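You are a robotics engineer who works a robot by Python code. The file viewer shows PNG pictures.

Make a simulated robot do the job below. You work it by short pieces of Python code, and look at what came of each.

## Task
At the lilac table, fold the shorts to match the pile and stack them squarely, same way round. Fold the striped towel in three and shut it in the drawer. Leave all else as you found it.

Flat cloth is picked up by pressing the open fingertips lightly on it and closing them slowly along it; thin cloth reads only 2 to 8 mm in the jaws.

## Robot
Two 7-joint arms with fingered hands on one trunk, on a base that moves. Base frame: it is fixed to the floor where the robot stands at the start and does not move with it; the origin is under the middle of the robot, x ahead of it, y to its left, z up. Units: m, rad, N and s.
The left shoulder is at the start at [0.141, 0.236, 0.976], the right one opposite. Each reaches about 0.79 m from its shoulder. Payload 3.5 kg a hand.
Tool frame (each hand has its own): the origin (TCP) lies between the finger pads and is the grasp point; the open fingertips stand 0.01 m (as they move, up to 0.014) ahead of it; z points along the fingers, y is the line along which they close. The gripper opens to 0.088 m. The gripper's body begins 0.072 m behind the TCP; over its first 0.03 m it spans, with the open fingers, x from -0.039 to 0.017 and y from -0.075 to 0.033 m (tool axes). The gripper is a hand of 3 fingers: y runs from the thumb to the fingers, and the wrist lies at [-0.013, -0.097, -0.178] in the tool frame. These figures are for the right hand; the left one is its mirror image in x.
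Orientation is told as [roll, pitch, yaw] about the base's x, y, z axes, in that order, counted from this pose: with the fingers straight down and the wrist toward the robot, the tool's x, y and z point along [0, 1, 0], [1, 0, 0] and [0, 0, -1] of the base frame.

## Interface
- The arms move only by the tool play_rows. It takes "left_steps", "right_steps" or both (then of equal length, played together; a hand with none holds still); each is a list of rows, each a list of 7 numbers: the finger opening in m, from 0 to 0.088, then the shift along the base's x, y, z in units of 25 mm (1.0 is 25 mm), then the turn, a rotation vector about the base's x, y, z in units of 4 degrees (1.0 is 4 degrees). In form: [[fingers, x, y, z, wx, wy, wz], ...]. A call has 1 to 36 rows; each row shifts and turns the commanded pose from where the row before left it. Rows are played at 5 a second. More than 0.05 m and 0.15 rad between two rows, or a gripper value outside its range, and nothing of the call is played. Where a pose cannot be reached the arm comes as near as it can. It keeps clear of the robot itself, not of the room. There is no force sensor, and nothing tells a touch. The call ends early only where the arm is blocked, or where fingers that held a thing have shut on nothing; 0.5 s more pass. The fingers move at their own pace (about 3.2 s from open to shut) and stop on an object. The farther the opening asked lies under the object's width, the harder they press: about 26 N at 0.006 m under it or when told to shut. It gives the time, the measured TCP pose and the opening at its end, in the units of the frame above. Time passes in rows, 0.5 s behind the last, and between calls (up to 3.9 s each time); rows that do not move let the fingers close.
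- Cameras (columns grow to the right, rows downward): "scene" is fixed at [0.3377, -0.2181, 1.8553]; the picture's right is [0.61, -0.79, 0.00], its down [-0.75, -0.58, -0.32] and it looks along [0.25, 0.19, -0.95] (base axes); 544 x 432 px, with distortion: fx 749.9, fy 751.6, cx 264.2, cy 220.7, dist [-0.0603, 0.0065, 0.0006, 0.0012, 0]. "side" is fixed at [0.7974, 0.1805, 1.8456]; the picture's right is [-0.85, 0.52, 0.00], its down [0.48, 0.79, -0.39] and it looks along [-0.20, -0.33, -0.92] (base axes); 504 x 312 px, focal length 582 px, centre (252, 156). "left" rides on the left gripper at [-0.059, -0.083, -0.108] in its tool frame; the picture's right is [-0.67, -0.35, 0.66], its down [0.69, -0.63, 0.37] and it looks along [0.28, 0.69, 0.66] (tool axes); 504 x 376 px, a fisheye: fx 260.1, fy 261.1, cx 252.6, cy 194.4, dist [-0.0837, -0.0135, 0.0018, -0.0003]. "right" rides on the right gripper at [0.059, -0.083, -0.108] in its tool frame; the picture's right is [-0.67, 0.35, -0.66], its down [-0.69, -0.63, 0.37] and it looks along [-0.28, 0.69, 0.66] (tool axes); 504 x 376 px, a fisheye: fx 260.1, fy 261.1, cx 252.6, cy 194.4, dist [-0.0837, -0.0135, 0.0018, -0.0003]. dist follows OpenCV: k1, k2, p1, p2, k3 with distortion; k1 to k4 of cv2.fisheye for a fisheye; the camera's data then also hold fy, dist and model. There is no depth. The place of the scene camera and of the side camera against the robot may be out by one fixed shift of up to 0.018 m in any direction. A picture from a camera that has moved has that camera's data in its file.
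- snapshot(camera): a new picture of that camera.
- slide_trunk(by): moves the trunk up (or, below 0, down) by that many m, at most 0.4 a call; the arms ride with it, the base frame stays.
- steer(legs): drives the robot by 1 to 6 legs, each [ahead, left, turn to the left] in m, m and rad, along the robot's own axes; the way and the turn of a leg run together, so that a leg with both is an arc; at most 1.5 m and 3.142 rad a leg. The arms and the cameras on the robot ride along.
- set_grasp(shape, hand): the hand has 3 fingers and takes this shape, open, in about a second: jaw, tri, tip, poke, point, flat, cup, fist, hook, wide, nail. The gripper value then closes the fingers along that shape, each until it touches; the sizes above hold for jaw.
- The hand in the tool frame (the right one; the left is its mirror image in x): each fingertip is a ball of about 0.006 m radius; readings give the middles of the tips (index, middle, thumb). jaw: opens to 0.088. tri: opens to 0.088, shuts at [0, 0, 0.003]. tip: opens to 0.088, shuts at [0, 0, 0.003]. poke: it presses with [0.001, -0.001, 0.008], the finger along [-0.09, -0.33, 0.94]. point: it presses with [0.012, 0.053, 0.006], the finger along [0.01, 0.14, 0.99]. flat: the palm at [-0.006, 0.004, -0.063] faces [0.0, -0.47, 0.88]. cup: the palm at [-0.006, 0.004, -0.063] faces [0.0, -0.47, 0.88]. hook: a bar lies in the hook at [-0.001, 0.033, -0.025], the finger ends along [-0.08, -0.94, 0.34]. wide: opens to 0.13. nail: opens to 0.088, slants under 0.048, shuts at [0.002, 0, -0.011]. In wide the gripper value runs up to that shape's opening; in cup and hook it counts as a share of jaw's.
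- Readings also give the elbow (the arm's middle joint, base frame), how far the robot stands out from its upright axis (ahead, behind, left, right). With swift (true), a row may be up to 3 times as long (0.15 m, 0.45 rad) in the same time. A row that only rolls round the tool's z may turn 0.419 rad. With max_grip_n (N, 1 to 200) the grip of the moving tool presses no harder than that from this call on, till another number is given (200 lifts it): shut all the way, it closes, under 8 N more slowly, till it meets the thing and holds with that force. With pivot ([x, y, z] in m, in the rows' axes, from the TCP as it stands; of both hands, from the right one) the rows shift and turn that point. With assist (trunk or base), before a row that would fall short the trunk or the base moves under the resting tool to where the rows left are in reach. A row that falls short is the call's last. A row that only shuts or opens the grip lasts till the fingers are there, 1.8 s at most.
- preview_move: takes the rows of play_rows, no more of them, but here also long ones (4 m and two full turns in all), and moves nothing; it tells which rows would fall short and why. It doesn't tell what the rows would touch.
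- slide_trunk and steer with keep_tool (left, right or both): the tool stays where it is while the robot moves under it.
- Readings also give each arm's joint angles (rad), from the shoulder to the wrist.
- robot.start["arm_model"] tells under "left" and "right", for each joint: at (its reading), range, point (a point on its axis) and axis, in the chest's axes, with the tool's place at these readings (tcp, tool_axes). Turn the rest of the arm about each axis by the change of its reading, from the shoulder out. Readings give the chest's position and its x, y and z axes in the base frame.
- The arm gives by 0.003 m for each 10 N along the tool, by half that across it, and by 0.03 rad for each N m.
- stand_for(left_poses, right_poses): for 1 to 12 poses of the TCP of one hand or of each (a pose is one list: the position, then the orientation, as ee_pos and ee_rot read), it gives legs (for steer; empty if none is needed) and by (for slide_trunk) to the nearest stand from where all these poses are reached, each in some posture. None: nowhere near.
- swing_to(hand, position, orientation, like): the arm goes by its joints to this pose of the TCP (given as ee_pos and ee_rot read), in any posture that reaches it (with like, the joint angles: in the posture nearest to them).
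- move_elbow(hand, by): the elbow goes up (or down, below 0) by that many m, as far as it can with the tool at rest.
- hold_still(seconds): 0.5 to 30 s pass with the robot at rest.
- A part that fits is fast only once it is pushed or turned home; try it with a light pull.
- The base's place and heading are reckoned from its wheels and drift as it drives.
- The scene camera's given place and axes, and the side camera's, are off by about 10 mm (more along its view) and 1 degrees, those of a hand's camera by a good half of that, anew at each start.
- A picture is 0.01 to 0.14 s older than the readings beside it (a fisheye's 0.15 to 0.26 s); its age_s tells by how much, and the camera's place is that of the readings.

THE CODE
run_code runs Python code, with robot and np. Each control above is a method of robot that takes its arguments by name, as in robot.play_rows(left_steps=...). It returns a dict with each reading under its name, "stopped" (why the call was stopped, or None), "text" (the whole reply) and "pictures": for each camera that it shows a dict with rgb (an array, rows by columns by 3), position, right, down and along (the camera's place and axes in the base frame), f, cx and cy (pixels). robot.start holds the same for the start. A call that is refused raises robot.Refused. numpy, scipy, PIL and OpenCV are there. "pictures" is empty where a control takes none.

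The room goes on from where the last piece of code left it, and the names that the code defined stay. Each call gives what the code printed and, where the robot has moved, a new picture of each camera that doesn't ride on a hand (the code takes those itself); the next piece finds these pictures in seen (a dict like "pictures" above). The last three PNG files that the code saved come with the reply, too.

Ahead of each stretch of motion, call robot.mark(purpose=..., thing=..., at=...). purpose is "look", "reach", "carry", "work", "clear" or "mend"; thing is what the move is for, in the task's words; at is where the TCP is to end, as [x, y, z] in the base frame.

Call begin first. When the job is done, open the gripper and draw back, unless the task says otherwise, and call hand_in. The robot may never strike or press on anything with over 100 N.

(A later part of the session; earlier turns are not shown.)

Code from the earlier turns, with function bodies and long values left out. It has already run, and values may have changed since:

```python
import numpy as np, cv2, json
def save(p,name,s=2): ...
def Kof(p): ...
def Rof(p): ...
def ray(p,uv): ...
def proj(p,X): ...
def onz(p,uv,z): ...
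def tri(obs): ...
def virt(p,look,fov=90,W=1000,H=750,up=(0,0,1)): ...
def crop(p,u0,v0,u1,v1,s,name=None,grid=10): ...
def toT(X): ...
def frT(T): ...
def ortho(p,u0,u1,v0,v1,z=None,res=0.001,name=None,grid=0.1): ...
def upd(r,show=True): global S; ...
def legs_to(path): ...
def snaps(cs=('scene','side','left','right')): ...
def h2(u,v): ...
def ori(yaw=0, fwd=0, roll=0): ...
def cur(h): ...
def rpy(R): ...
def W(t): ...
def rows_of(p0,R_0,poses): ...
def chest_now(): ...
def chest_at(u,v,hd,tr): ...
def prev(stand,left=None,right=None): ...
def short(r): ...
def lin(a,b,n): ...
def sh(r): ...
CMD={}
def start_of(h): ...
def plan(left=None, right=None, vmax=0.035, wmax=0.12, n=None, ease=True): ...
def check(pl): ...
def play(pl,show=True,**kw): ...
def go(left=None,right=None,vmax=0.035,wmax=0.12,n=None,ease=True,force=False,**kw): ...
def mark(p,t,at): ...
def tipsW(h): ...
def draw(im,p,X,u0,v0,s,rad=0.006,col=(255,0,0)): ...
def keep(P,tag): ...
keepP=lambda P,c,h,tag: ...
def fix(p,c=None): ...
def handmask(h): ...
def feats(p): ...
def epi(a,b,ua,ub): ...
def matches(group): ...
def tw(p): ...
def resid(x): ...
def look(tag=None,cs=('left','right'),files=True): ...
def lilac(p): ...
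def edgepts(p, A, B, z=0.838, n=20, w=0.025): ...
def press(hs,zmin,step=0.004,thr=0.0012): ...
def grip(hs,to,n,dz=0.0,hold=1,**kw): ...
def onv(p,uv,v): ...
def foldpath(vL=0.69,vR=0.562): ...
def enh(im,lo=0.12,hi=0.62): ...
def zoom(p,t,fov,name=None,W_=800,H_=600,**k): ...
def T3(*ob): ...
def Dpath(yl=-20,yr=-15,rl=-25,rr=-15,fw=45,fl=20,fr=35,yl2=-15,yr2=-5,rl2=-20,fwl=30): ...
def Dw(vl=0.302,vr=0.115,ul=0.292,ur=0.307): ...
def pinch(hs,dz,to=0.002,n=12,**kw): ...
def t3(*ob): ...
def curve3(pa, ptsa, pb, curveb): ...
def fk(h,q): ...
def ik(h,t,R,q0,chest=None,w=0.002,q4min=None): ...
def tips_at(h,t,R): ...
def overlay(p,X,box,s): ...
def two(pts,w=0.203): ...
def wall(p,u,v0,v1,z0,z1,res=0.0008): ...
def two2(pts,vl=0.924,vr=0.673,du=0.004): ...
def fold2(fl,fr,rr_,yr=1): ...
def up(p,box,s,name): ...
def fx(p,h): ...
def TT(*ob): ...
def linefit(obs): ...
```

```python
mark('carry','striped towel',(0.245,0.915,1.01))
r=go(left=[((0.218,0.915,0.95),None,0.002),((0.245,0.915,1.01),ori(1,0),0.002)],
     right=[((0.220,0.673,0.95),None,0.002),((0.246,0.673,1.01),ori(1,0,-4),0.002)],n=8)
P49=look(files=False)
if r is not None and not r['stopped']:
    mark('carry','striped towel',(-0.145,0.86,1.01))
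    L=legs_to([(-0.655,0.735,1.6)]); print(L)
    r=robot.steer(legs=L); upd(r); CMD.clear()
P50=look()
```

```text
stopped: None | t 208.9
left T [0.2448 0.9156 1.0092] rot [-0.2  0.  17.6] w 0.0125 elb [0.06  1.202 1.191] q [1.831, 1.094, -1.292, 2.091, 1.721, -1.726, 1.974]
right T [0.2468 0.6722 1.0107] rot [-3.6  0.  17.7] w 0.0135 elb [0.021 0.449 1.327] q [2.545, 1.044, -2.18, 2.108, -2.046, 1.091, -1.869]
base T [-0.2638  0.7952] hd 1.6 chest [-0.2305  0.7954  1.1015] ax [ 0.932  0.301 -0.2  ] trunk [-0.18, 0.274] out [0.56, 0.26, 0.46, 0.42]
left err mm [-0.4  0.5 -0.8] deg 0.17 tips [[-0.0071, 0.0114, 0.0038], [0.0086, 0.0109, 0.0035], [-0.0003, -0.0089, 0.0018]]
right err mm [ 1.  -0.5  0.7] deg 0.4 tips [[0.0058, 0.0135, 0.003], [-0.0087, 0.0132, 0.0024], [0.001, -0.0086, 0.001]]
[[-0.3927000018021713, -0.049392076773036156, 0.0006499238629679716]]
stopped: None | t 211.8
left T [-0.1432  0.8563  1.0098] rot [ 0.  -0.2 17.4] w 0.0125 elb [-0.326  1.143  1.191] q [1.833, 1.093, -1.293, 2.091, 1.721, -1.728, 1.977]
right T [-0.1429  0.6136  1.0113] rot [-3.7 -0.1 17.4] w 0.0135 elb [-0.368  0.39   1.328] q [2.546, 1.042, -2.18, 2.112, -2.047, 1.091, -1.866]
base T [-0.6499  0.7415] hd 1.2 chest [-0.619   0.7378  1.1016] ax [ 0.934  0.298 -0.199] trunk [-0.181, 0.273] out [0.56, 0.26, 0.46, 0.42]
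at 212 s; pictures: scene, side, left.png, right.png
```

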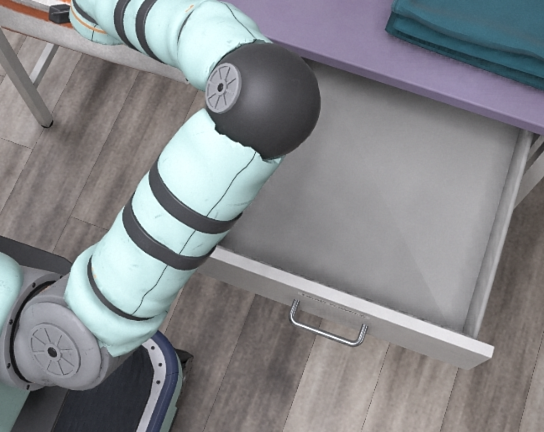

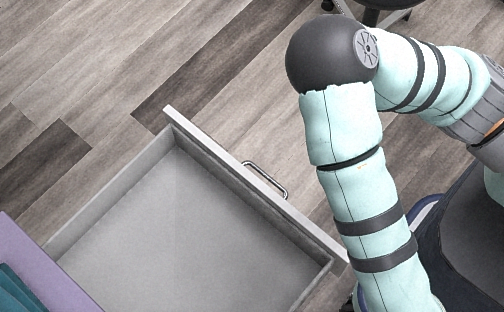

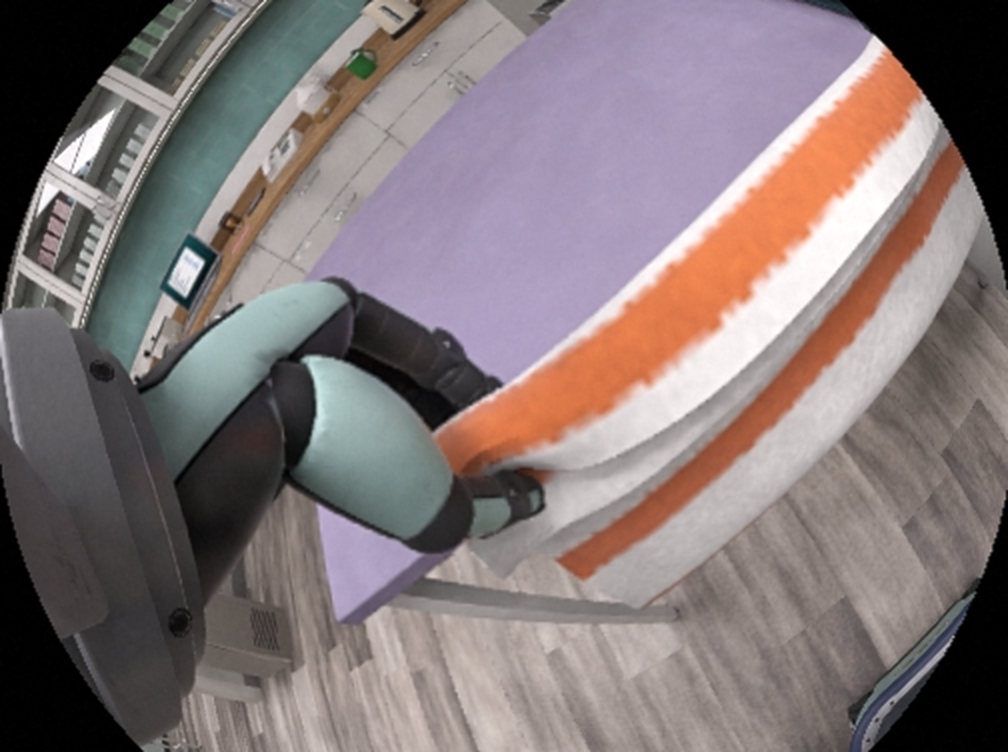

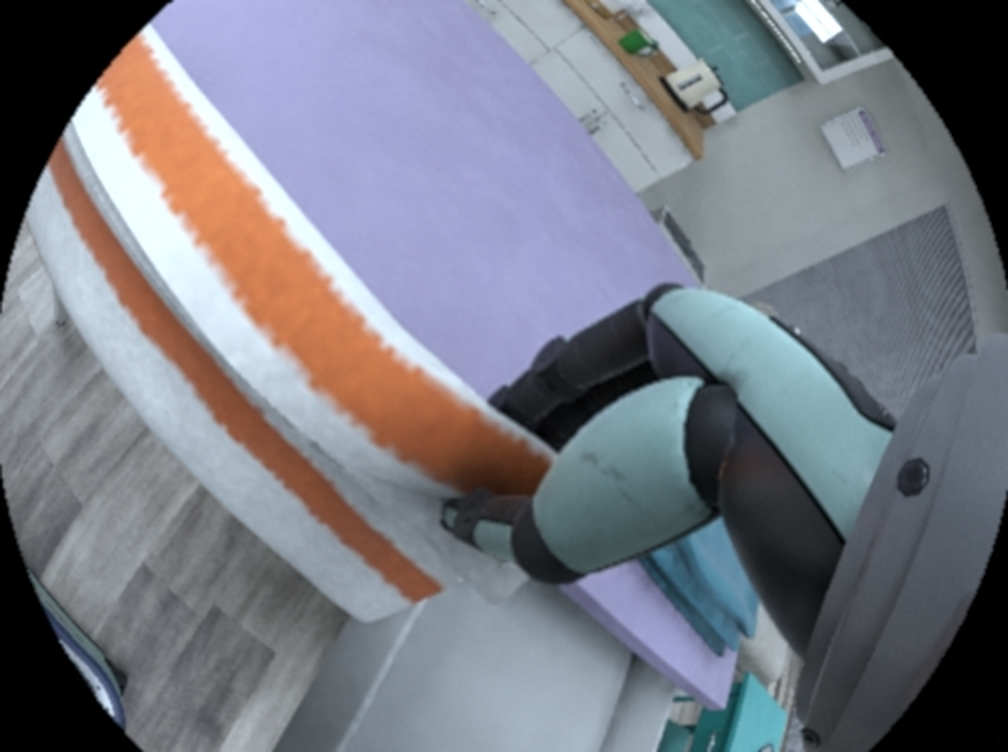

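```python
pl_=fix(P50['left']); pr_=fix(P50['right'])
print('table FL top',np.round(toT(onz(pl_,h2(337,621),0.8415)),3),'edge',np.round(toT(onz(pl_,h2(430,560),0.8415)),3))
print('table FR top',np.round(toT(onz(pr_,h2(722,706),0.8415)),3),'edge',np.round(toT(onz(pr_,h2(580,585),0.8415)),3))
print('drawer left wall top',np.round(toT(onz(pr_,h2(380,665),0.791)),3),np.round(toT(onz(pr_,h2(340,745),0.791)),3))
N=snaps(('scene','side'))
for uv in [(412,238),(415,270),(430,300),(450,200),(480,160)]: print('skirt top',uv,np.round(toT(onz(N['side'],uv,0.82)),3))
for uv in [(383,255)]: print('skirt',uv,np.round(toT(onz(N['side'],uv,0.7)),3))
print('base corner',np.round(toT(onz(N['scene'],(165,335),0.25)),3),np.round(toT(onz(N['scene'],(180,365),0.25)),3),np.round(toT(onz(N['scene'],(165,425),0.25)),3), 'caster',np.round(toT(onz(N['scene'],(192,360),0.05)),3))
crop(N['side'],300,130,504,312,5,name='a.png',grid=20)
crop(N['scene'],0,220,260,432,4,name='b.png',grid=20)
```

```text
table FL top [[-0.008  1.203  0.842]] edge [[-0.021  1.05   0.842]]
table FR top [[-0.018  0.001  0.842]] edge [[-0.017  0.381  0.842]]
drawer left wall top [[-0.159  0.491  0.791]] [[-0.235  0.488  0.791]]
skirt top (412, 238) [[-0.463  0.58   0.82 ]]
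skirt top (415, 270) [[-0.419  0.618  0.82 ]]
skirt top (430, 300) [[-0.394  0.668  0.82 ]]
skirt top (450, 200) [[-0.569  0.59   0.82 ]]
skirt top (480, 160) [[-0.674  0.586  0.82 ]]
skirt (383, 255) [[-0.442  0.561  0.7  ]]
base corner [[-0.438  0.598  0.25 ]] [[-0.485  0.542  0.25 ]] [[-0.61   0.523  0.25 ]] caster [[-0.447  0.551  0.05 ]]
at 214 s; pictures: a.png, b.png
```

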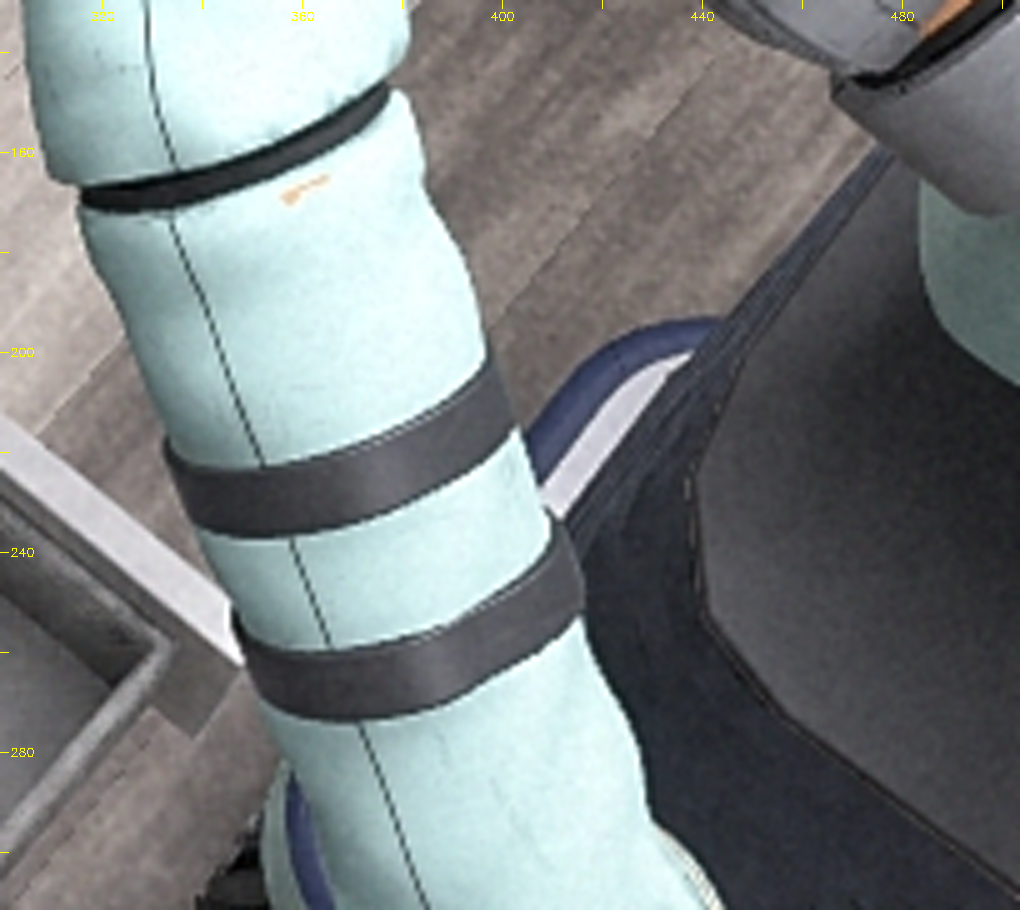

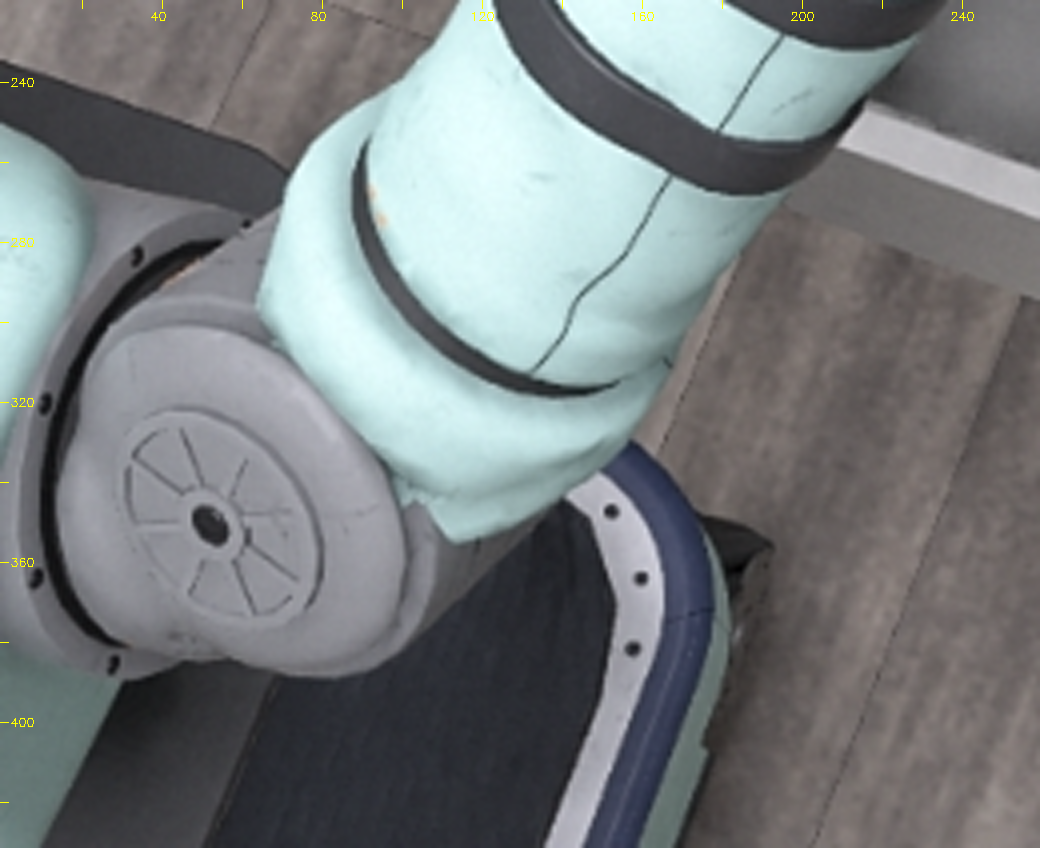

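```python
for uv in [(457,273),(504,310),(440,252)]: print('side',uv,np.round(toT(onz(N['side'],uv,0.82)),3))
for uv in [(0,234),(63,257)]: print('scene',uv,np.round(toT(onz(N['scene'],uv,0.82)),3))
print('corner',TT((N['side'],(457,273)),(N['scene'],(63,257))))
print('handle bar side',np.round(toT(onz(N['side'],(267,175),0.736)),3),'scene',np.round(toT(onz(N['scene'],(325,334),0.736)),3))
print('base rear corner side',np.round(toT(onz(N['side'],(440,193),0.25)),3),np.round(toT(onz(N['side'],(420,200),0.25)),3))
```

```text
side (457, 273) [[-0.464  0.676  0.82 ]]
side (504, 310) [[-0.465  0.772  0.82 ]]
side (440, 252) [[-0.475  0.632  0.82 ]]
scene (0, 234) [[-0.456  0.775  0.82 ]]
scene (63, 257) [[-0.453  0.673  0.82 ]]
corner (array([-0.4567,  0.6711,  0.835 ]), [[-2.0, -0.5], [-2.4, -0.1]])
handle bar side [[-0.405  0.285  0.736]] scene [[-0.405  0.283  0.736]]
base rear corner side [[-0.846  0.579  0.25 ]] [[-0.79   0.548  0.25 ]]
at 214 s; pictures: none, as the robot has not moved
```

```python
mark('carry','striped towel',(-0.143,0.407,1.01))
L=legs_to([(-0.652,0.290,1.0)]); print(L)
r=robot.steer(legs=L); upd(r); CMD.clear()
P51=look()
```

```text
[[-0.010657387626028776, -0.4513384529876871, -0.0028220516489979586]]
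stopped: None | t 217.3
left T [-0.146   0.4099  1.0087] rot [-0.1 -0.1 17.1] w 0.0125 elb [-0.328  0.696  1.191] q [1.833, 1.093, -1.293, 2.091, 1.721, -1.728, 1.977]
right T [-0.1472  0.1672  1.011 ] rot [-3.8  0.  17.1] w 0.0135 elb [-0.375 -0.056  1.328] q [2.546, 1.042, -2.18, 2.112, -2.046, 1.091, -1.866]
base T [-0.6549  0.2909] hd 1.1 chest [-0.6225  0.2943  1.1015] ax [ 0.935  0.292 -0.2  ] trunk [-0.181, 0.273] out [0.56, 0.25, 0.46, 0.42]
at 217 s; pictures: scene, side, left.png, right.png
```

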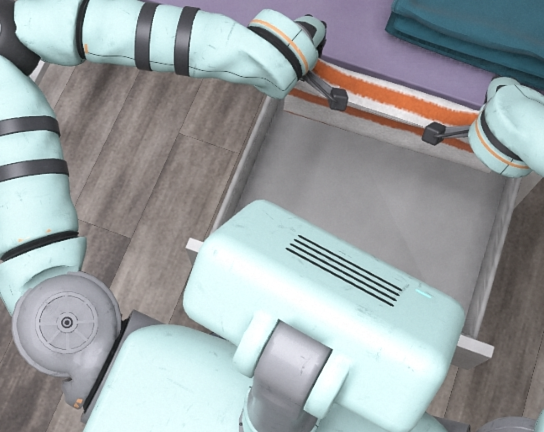

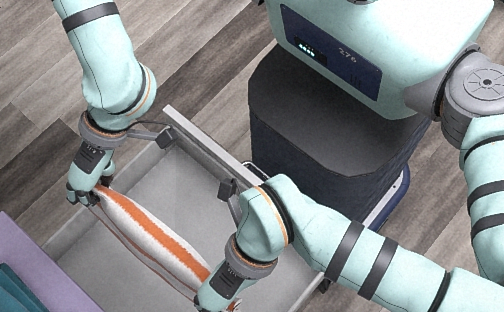

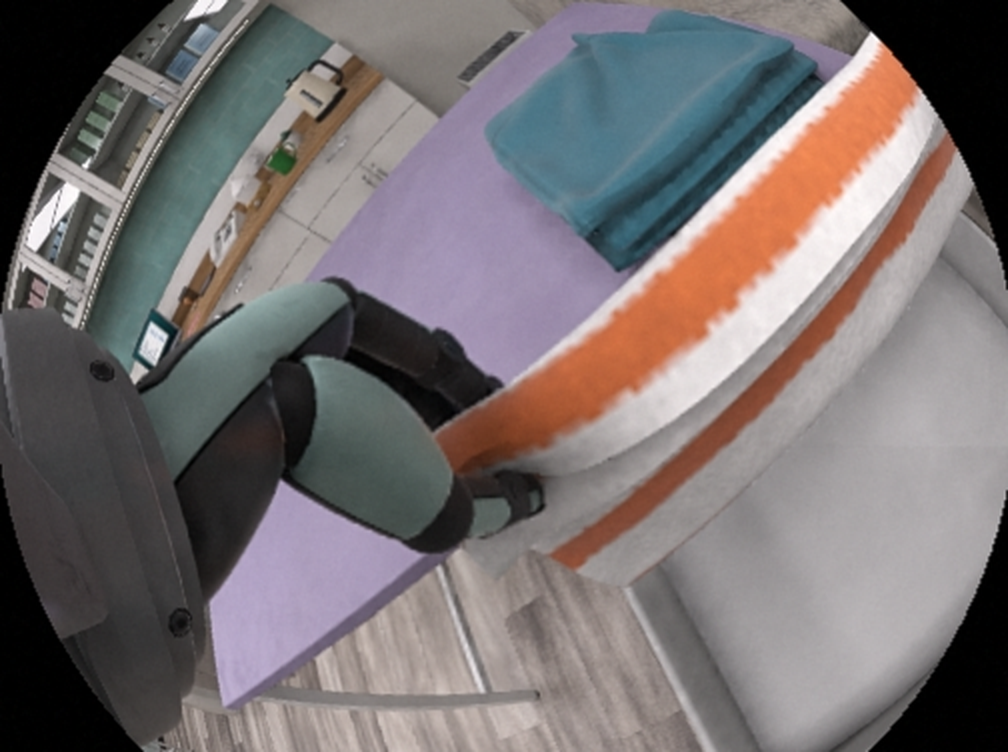

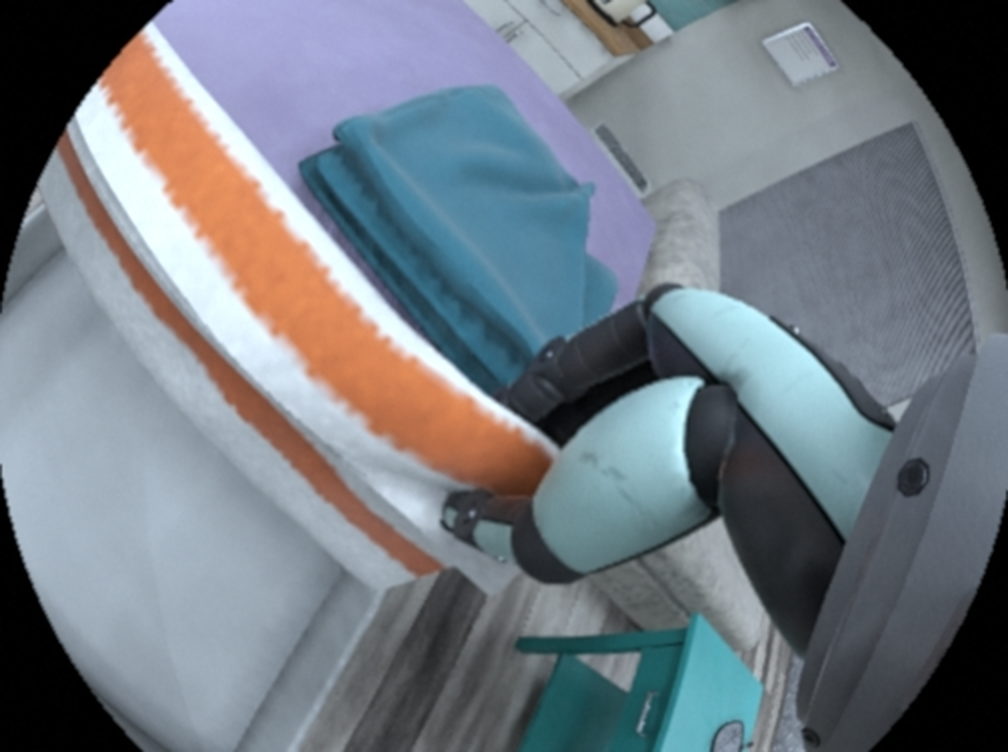

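```python
pl_=fix(P51['left']); pr_=fix(P51['right'])
print('L wall top',[np.round(toT(onz(pl_,h2(*q),0.791)),3).ravel()[:2].tolist() for q in [(640,615),(700,730)]])
print('R wall top',[np.round(toT(onz(pr_,h2(*q),0.791)),3).ravel()[:2].tolist() for q in [(372,610),(292,745)]])
print('L floor edge',[np.round(toT(onz(pl_,h2(*q),0.70)),3).ravel()[:2].tolist() for q in [(665,575),(755,735)]], 'front floor edge',np.round(toT(onz(pl_,h2(900,693),0.70)),3))
print('R floor edge',[np.round(toT(onz(pr_,h2(*q),0.70)),3).ravel()[:2].tolist() for q in [(335,580),(237,740)]])
print('table edge',[np.round(toT(onz(pl_,h2(*q),0.8415)),3).ravel()[:2].tolist() for q in [(400,577),(226,706)]])
def onu(p,uv,u):
    o=toT(np.array(p['position'])).ravel(); q=toT(np.array(p['position'])+np.ravel(ray(p,uv))).ravel()-o
    return o+q*(u-o[0])/q[0]
def onv_(p,uv,v):
    o=toT(np.array(p['position'])).ravel(); q=toT(np.array(p['position'])+np.ravel(ray(p,uv))).ravel()-o
    return o+q*(v-o[1])/q[1]
print('bottom L corner',np.round(onv_(pl_,h2(630,587),0.436),3),'bottom R corner',np.round(onv_(pr_,h2(385,590),0.139),3))
print(curve3(pl_,[h2(800,440),h2(870,350),h2(720,515)],pr_,[h2(*q) for q in [(385,590),(340,563),(260,497),(190,430),(130,360),(80,280),(50,210)]]))
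N=snaps(('scene','side'))
crop(N['side'],40,80,320,312,4,name='a.png',grid=20)
crop(N['scene'],240,20,544,230,4,name='b.png',grid=20)
```

```text
L wall top [[-0.144, 0.482], [-0.246, 0.483]]
R wall top [[-0.132, 0.071], [-0.26, 0.074]]
L floor edge [[-0.101, 0.481], [-0.283, 0.48]] front floor edge [[-0.342  0.358  0.7  ]]
R floor edge [[-0.103, 0.072], [-0.295, 0.076]]
table edge [[-0.018, 0.642], [-0.012, 1.164]]
bottom L corner [-0.16   0.436  0.902] bottom R corner [-0.163  0.139  0.933]
(399.75, 219.75) [ 38.5 136.8] [-0.1619  0.3343  0.9119] [0.0, 0.0]
(434.75, 174.75) [ 34.7 127.9] [-0.1844  0.3059  0.9832] [0.0, 0.0]
(359.75, 257.25) [ 34.2 126.7] [-0.1348  0.3922  0.8334] [0.0, 0.0]
None
at 219 s; pictures: a.png, b.png
```

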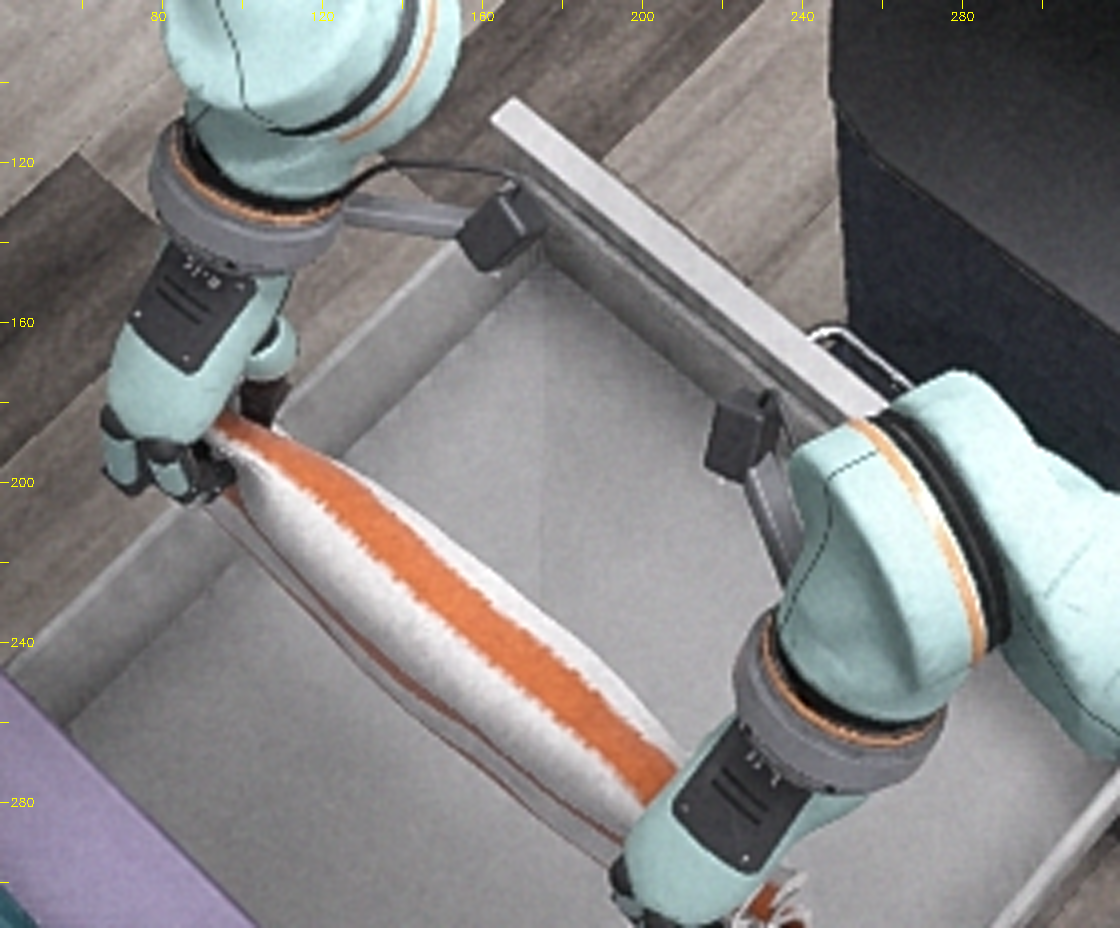

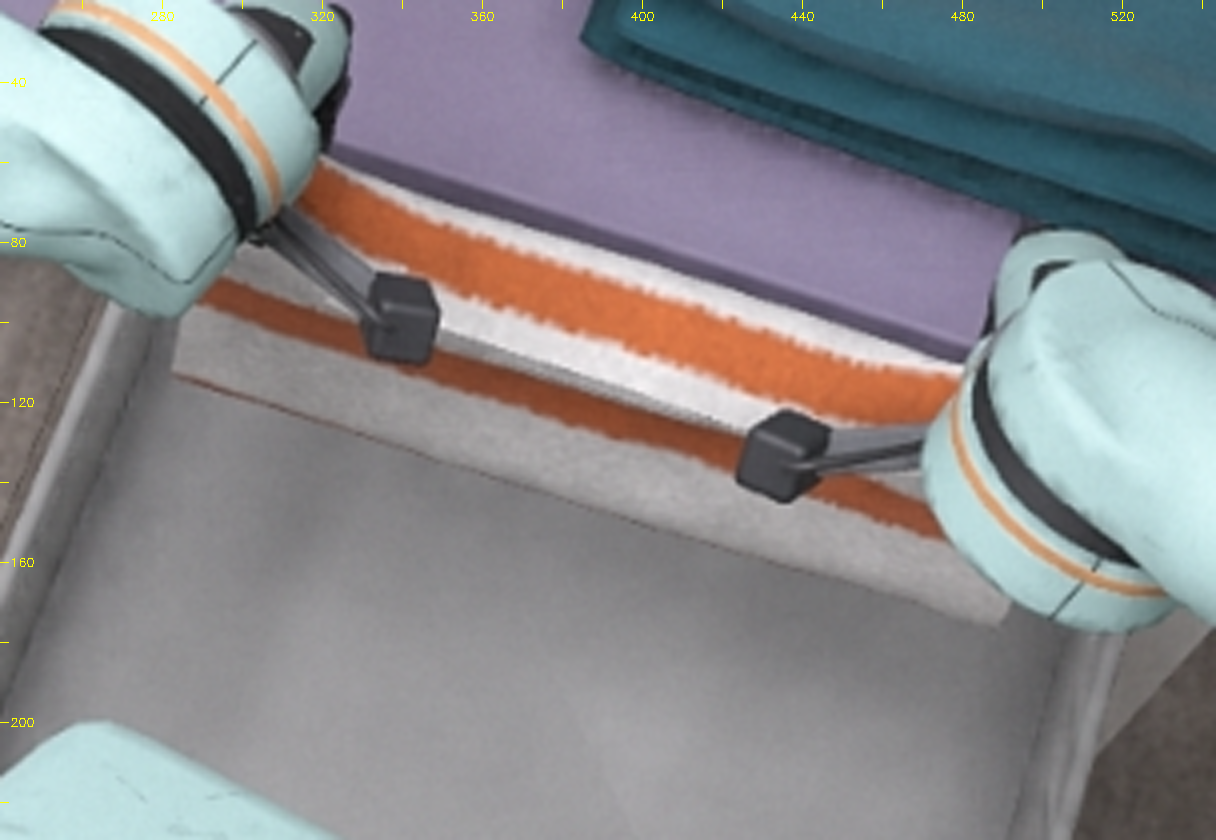

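```python
pts=[(-0.125,0.95,0),(-0.103,0.88,-3),(-0.102,0.83,-6),(-0.128,0.798,-9),(-0.165,0.768,-11),(-0.198,0.747,-12),(-0.220,0.737,-12)]
Lp=[((u,0.399 if z<0.9 else 0.404,z),ori(0,0),0.002) for u,z,ro in pts]
Rp=[((u,0.157 if z<0.9 else 0.162,z),ori(0,0,min(ro,-4)),0.002) for u,z,ro in pts]
mark('carry','striped towel',(-0.220,0.399,0.737))
r=go(left=Lp,right=Rp,n=20)
P52=look()
```

```text
stopped: None | t 223.2
left T [-0.2205  0.3969  0.7375] rot [ 0.   0.  16.7] w 0.0125 elb [-0.329  0.684  1.003] q [1.22, 0.838, -1.534, 2.14, 0.883, -1.688, 2.283]
right T [-0.2202  0.1555  0.7362] rot [-11.7   0.   16.6] w 0.0132 elb [-0.265  0.072  1.176] q [2.026, 0.45, -2.452, 2.126, -2.869, 1.288, -0.99]
base T [-0.6549  0.2909] hd 1.1 chest [-0.6222  0.2923  1.1014] ax [ 0.935  0.292 -0.2  ] trunk [-0.181, 0.273] out [0.48, 0.25, 0.46, 0.3]
left err mm [ 0.1 -2.1  0.5] deg 0.13 tips [[-0.0071, 0.0114, 0.0038], [0.0086, 0.0109, 0.0035], [-0.0003, -0.0089, 0.0018]]
right err mm [ 0.3 -1.5 -0.8] deg 0.31 tips [[0.0058, 0.0135, 0.003], [-0.0087, 0.0132, 0.0024], [0.0003, -0.0087, 0.0013]]
at 223 s; pictures: scene, side, left.png, right.png
```

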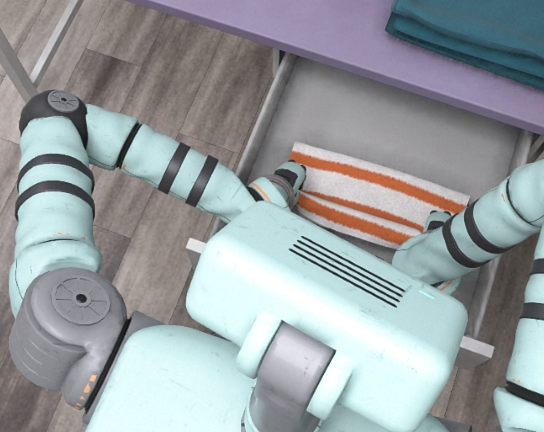

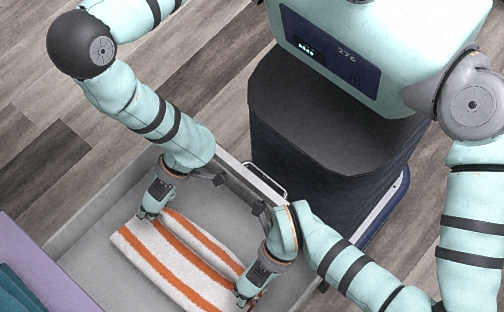

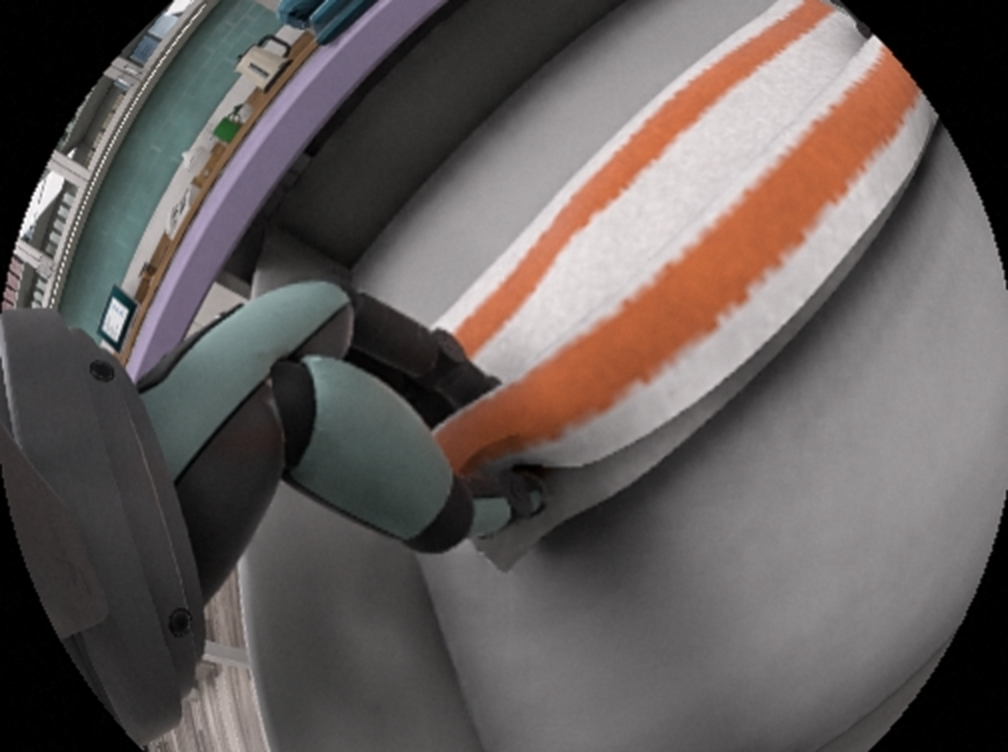

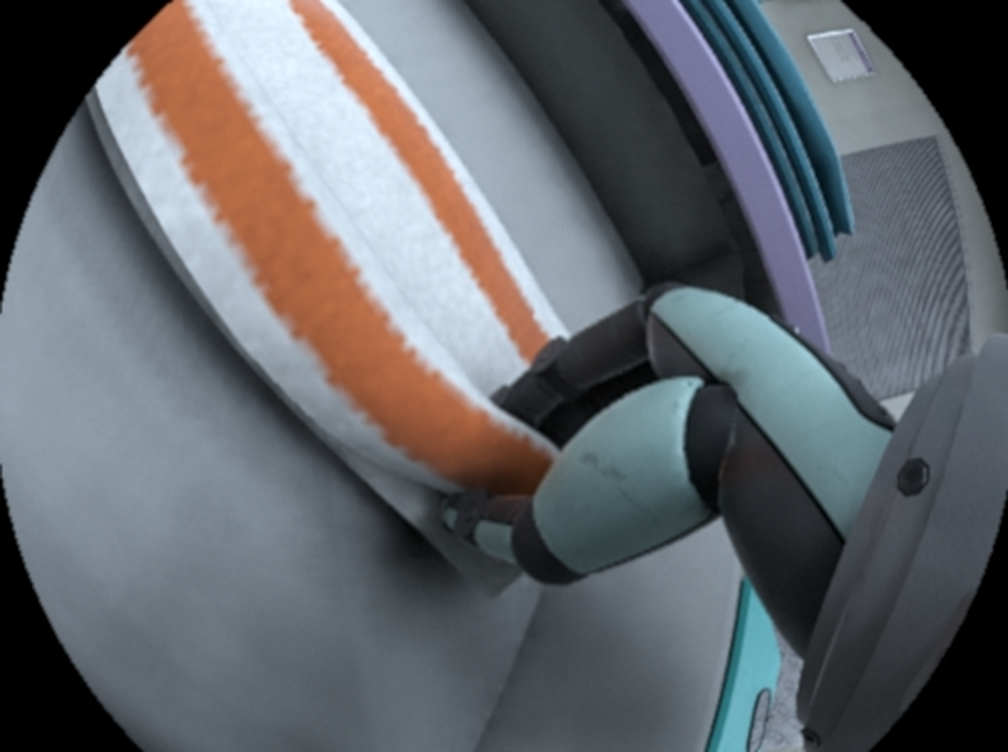

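```python
l2_=fix(P52['left']); r2_=fix(P52['right'])
print('L',linefit([(pl_,h2(665,575)),(pl_,h2(755,735)),(l2_,h2(422,570)),(l2_,h2(480,745))]))
print('R',linefit([(pr_,h2(335,580)),(pr_,h2(237,740)),(r2_,h2(541,592)),(r2_,h2(478,745))]))
print('back corner L',np.round(toT(onz(l2_,h2(352,268),0.70)),3),'R',np.round(toT(onz(r2_,h2(645,285),0.70)),3))
print('front floor edge',np.round(toT(onz(l2_,h2(900,700),0.70)),3))
N=snaps(('scene','side'))
crop(N['side'],90,120,330,312,5,name='a.png',grid=20)
```

```text
L (array([0.4803, 0.6996]), array([-0.0005,  0.0004,  0.0012, -0.0011]))
R (array([0.0765, 0.7064]), array([ 0.0019, -0.0019, -0.0002,  0.0001]))
back corner L [[0.081 0.473 0.7  ]] R [[0.08  0.062 0.7  ]]
front floor edge [[-0.35   0.343  0.7  ]]
at 223 s; pictures: a.png
```

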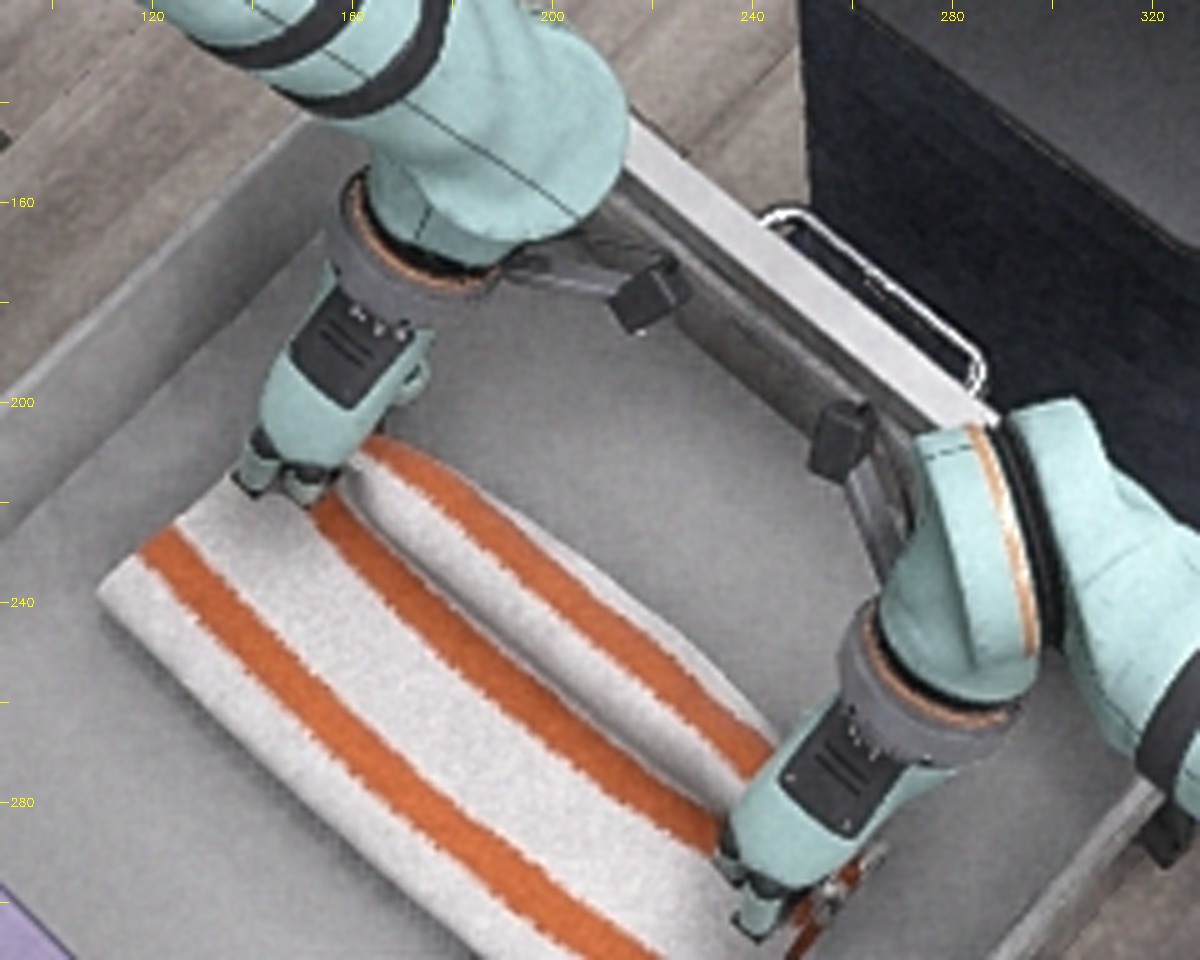

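```python
for ro,fw in ((-12,0),(-14,-2),(-16,-2),(-14,-4)):
    pl=plan(left=[((-0.220,0.398,0.717),ori(0,0),0.002),((-0.232,0.398,0.717),ori(0,0),0.002),((-0.232,0.398,0.76),ori(0,0),0.002)],
            right=[((-0.220,0.156,0.717),ori(0,fw,ro),0.002),((-0.232,0.156,0.717),ori(0,fw,ro),0.002),((-0.232,0.156,0.76),ori(0,fw,ro),0.002)],n=12)
    print(ro,fw,check(pl))
```

```text
-12 0 {}
-14 -2 {}
-16 -2 {}
-14 -4 {}
at 223 s; pictures: scene, side
```

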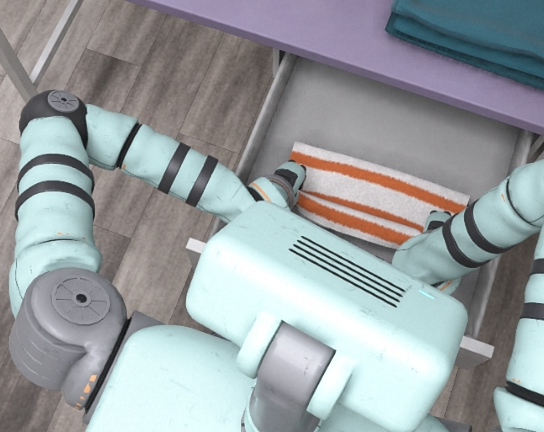

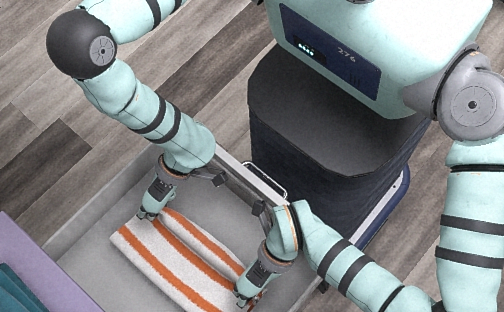

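```python
mark('carry','striped towel',(-0.220,0.399,0.718))
r=go(left=[((-0.220,0.399,0.718),ori(0,0),0.002)],right=[((-0.220,0.157,0.718),ori(0,-1,-13),0.002)],n=5)
P53=look()
```

```text
stopped: None | t 224.6
left T [-0.2206  0.3969  0.7232] rot [-0.1 -0.3 16.6] w 0.0122 elb [-0.332  0.681  0.994] q [1.19, 0.819, -1.545, 2.098, 0.831, -1.653, 2.267]
right T [-0.2207  0.1556  0.7207] rot [-13.    0.6  16.6] w 0.0132 elb [-0.263  0.078  1.161] q [1.984, 0.417, -2.454, 2.07, -2.847, 1.276, -1.011]
base T [-0.6549  0.2909] hd 1.1 chest [-0.6252  0.2924  1.1017] ax [ 0.936  0.292 -0.197] trunk [-0.181, 0.273] out [0.48, 0.25, 0.45, 0.3]
left err mm [ 0.  -2.2  5.2] deg 0.31 tips [[-0.0071, 0.0114, 0.0038], [0.0086, 0.0109, 0.0035], [-0.0003, -0.0089, 0.0018]]
right err mm [-0.3 -1.5  2.7] deg 0.37 tips [[0.0051, 0.0116, 0.0022], [-0.0087, 0.0132, 0.0024], [-0.0004, -0.0103, 0.0014]]
at 225 s; pictures: scene, side, left.png, right.png
```

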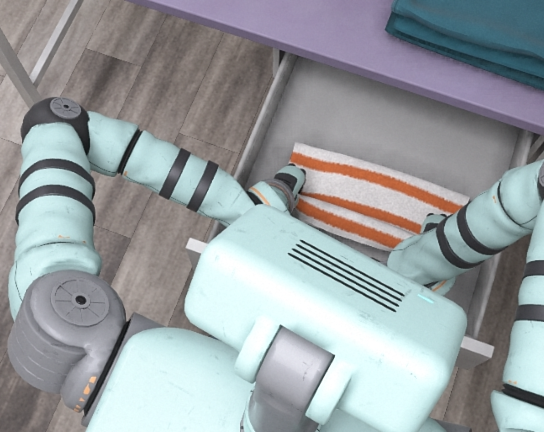

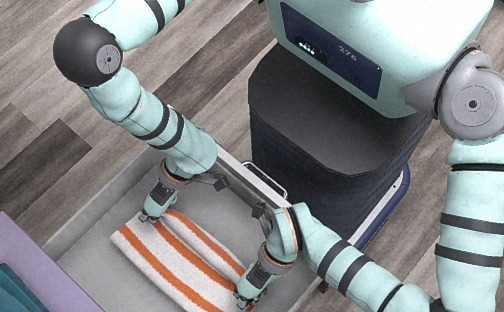

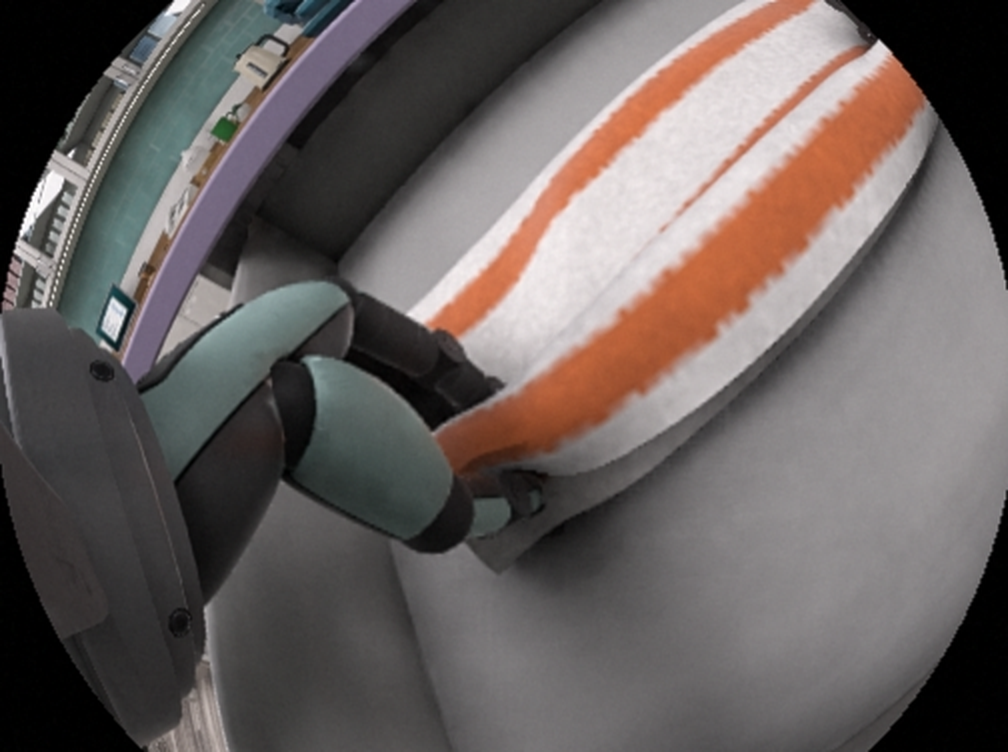

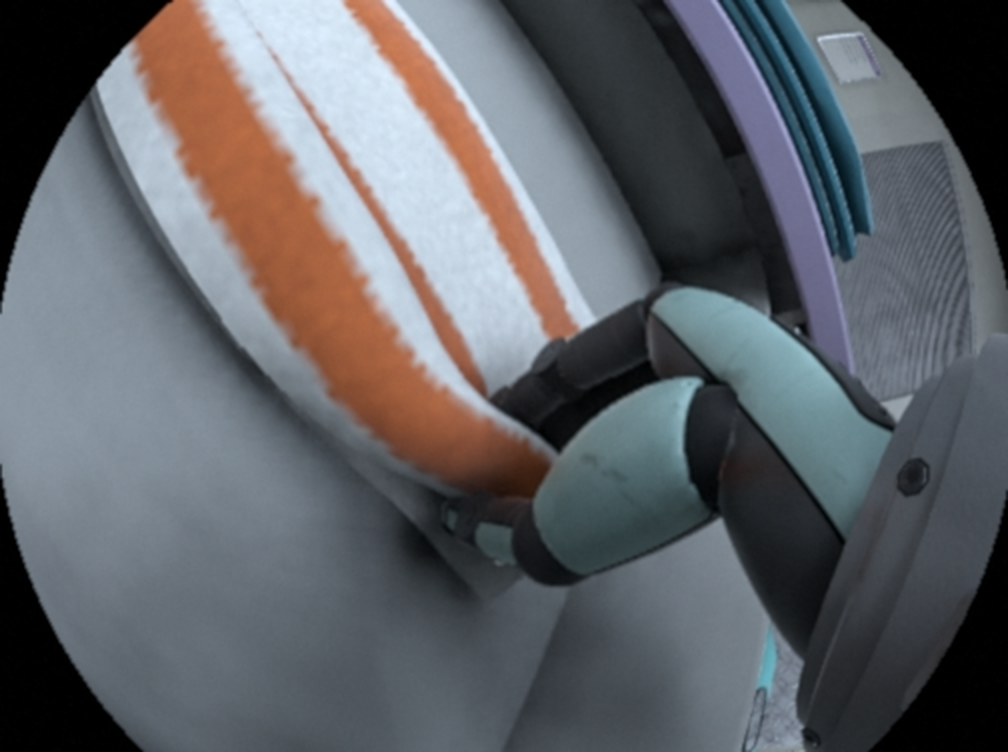

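```python
mark('clear','striped towel',(-0.230,0.399,0.7215))
def lin2(a,b,s): return tuple(np.array(a)*(1-s)+np.array(b)*s)
ss=[0.15,0.3,0.45,0.6,0.75,0.9,1.0]
Lp=[((-0.220-0.010*s,0.399,0.7215),None,0.014+0.052*s) for s in ss]
Rp=[((-0.220-0.010*s,0.157,0.7198),None,0.014+0.052*s) for s in ss]
r=go(left=Lp,right=Rp,n=11,ease=False)
P54=look()
```

```text
stopped: None | t 227.8
left T [-0.2304  0.3969  0.7224] rot [ 0.  -0.1 16.6] w 0.0683 elb [-0.333  0.682  0.993] q [1.189, 0.819, -1.562, 2.131, 0.833, -1.689, 2.307]
right T [-0.2298  0.1548  0.7208] rot [-13.1   0.6  16.6] w 0.0667 elb [-0.263  0.081  1.161] q [1.988, 0.408, -2.457, 2.103, -2.866, 1.311, -0.991]
base T [-0.6549  0.2909] hd 1.1 chest [-0.6233  0.2927  1.1013] ax [ 0.935  0.292 -0.199] trunk [-0.181, 0.273] out [0.49, 0.25, 0.45, 0.3]
left err mm [ 0.2 -2.2  0.9] deg 0.12 tips [[-0.0043, 0.0421, 0.0027], [0.0087, 0.042, 0.0028], [0.0002, -0.0387, 0.0029]]
right err mm [ 0.9 -2.   1. ] deg 0.39 tips [[0.005, 0.0426, 0.0032], [-0.0093, 0.0425, 0.0023], [-0.0014, -0.0389, 0.0015]]
at 228 s; pictures: scene, side, left.png, right.png
```

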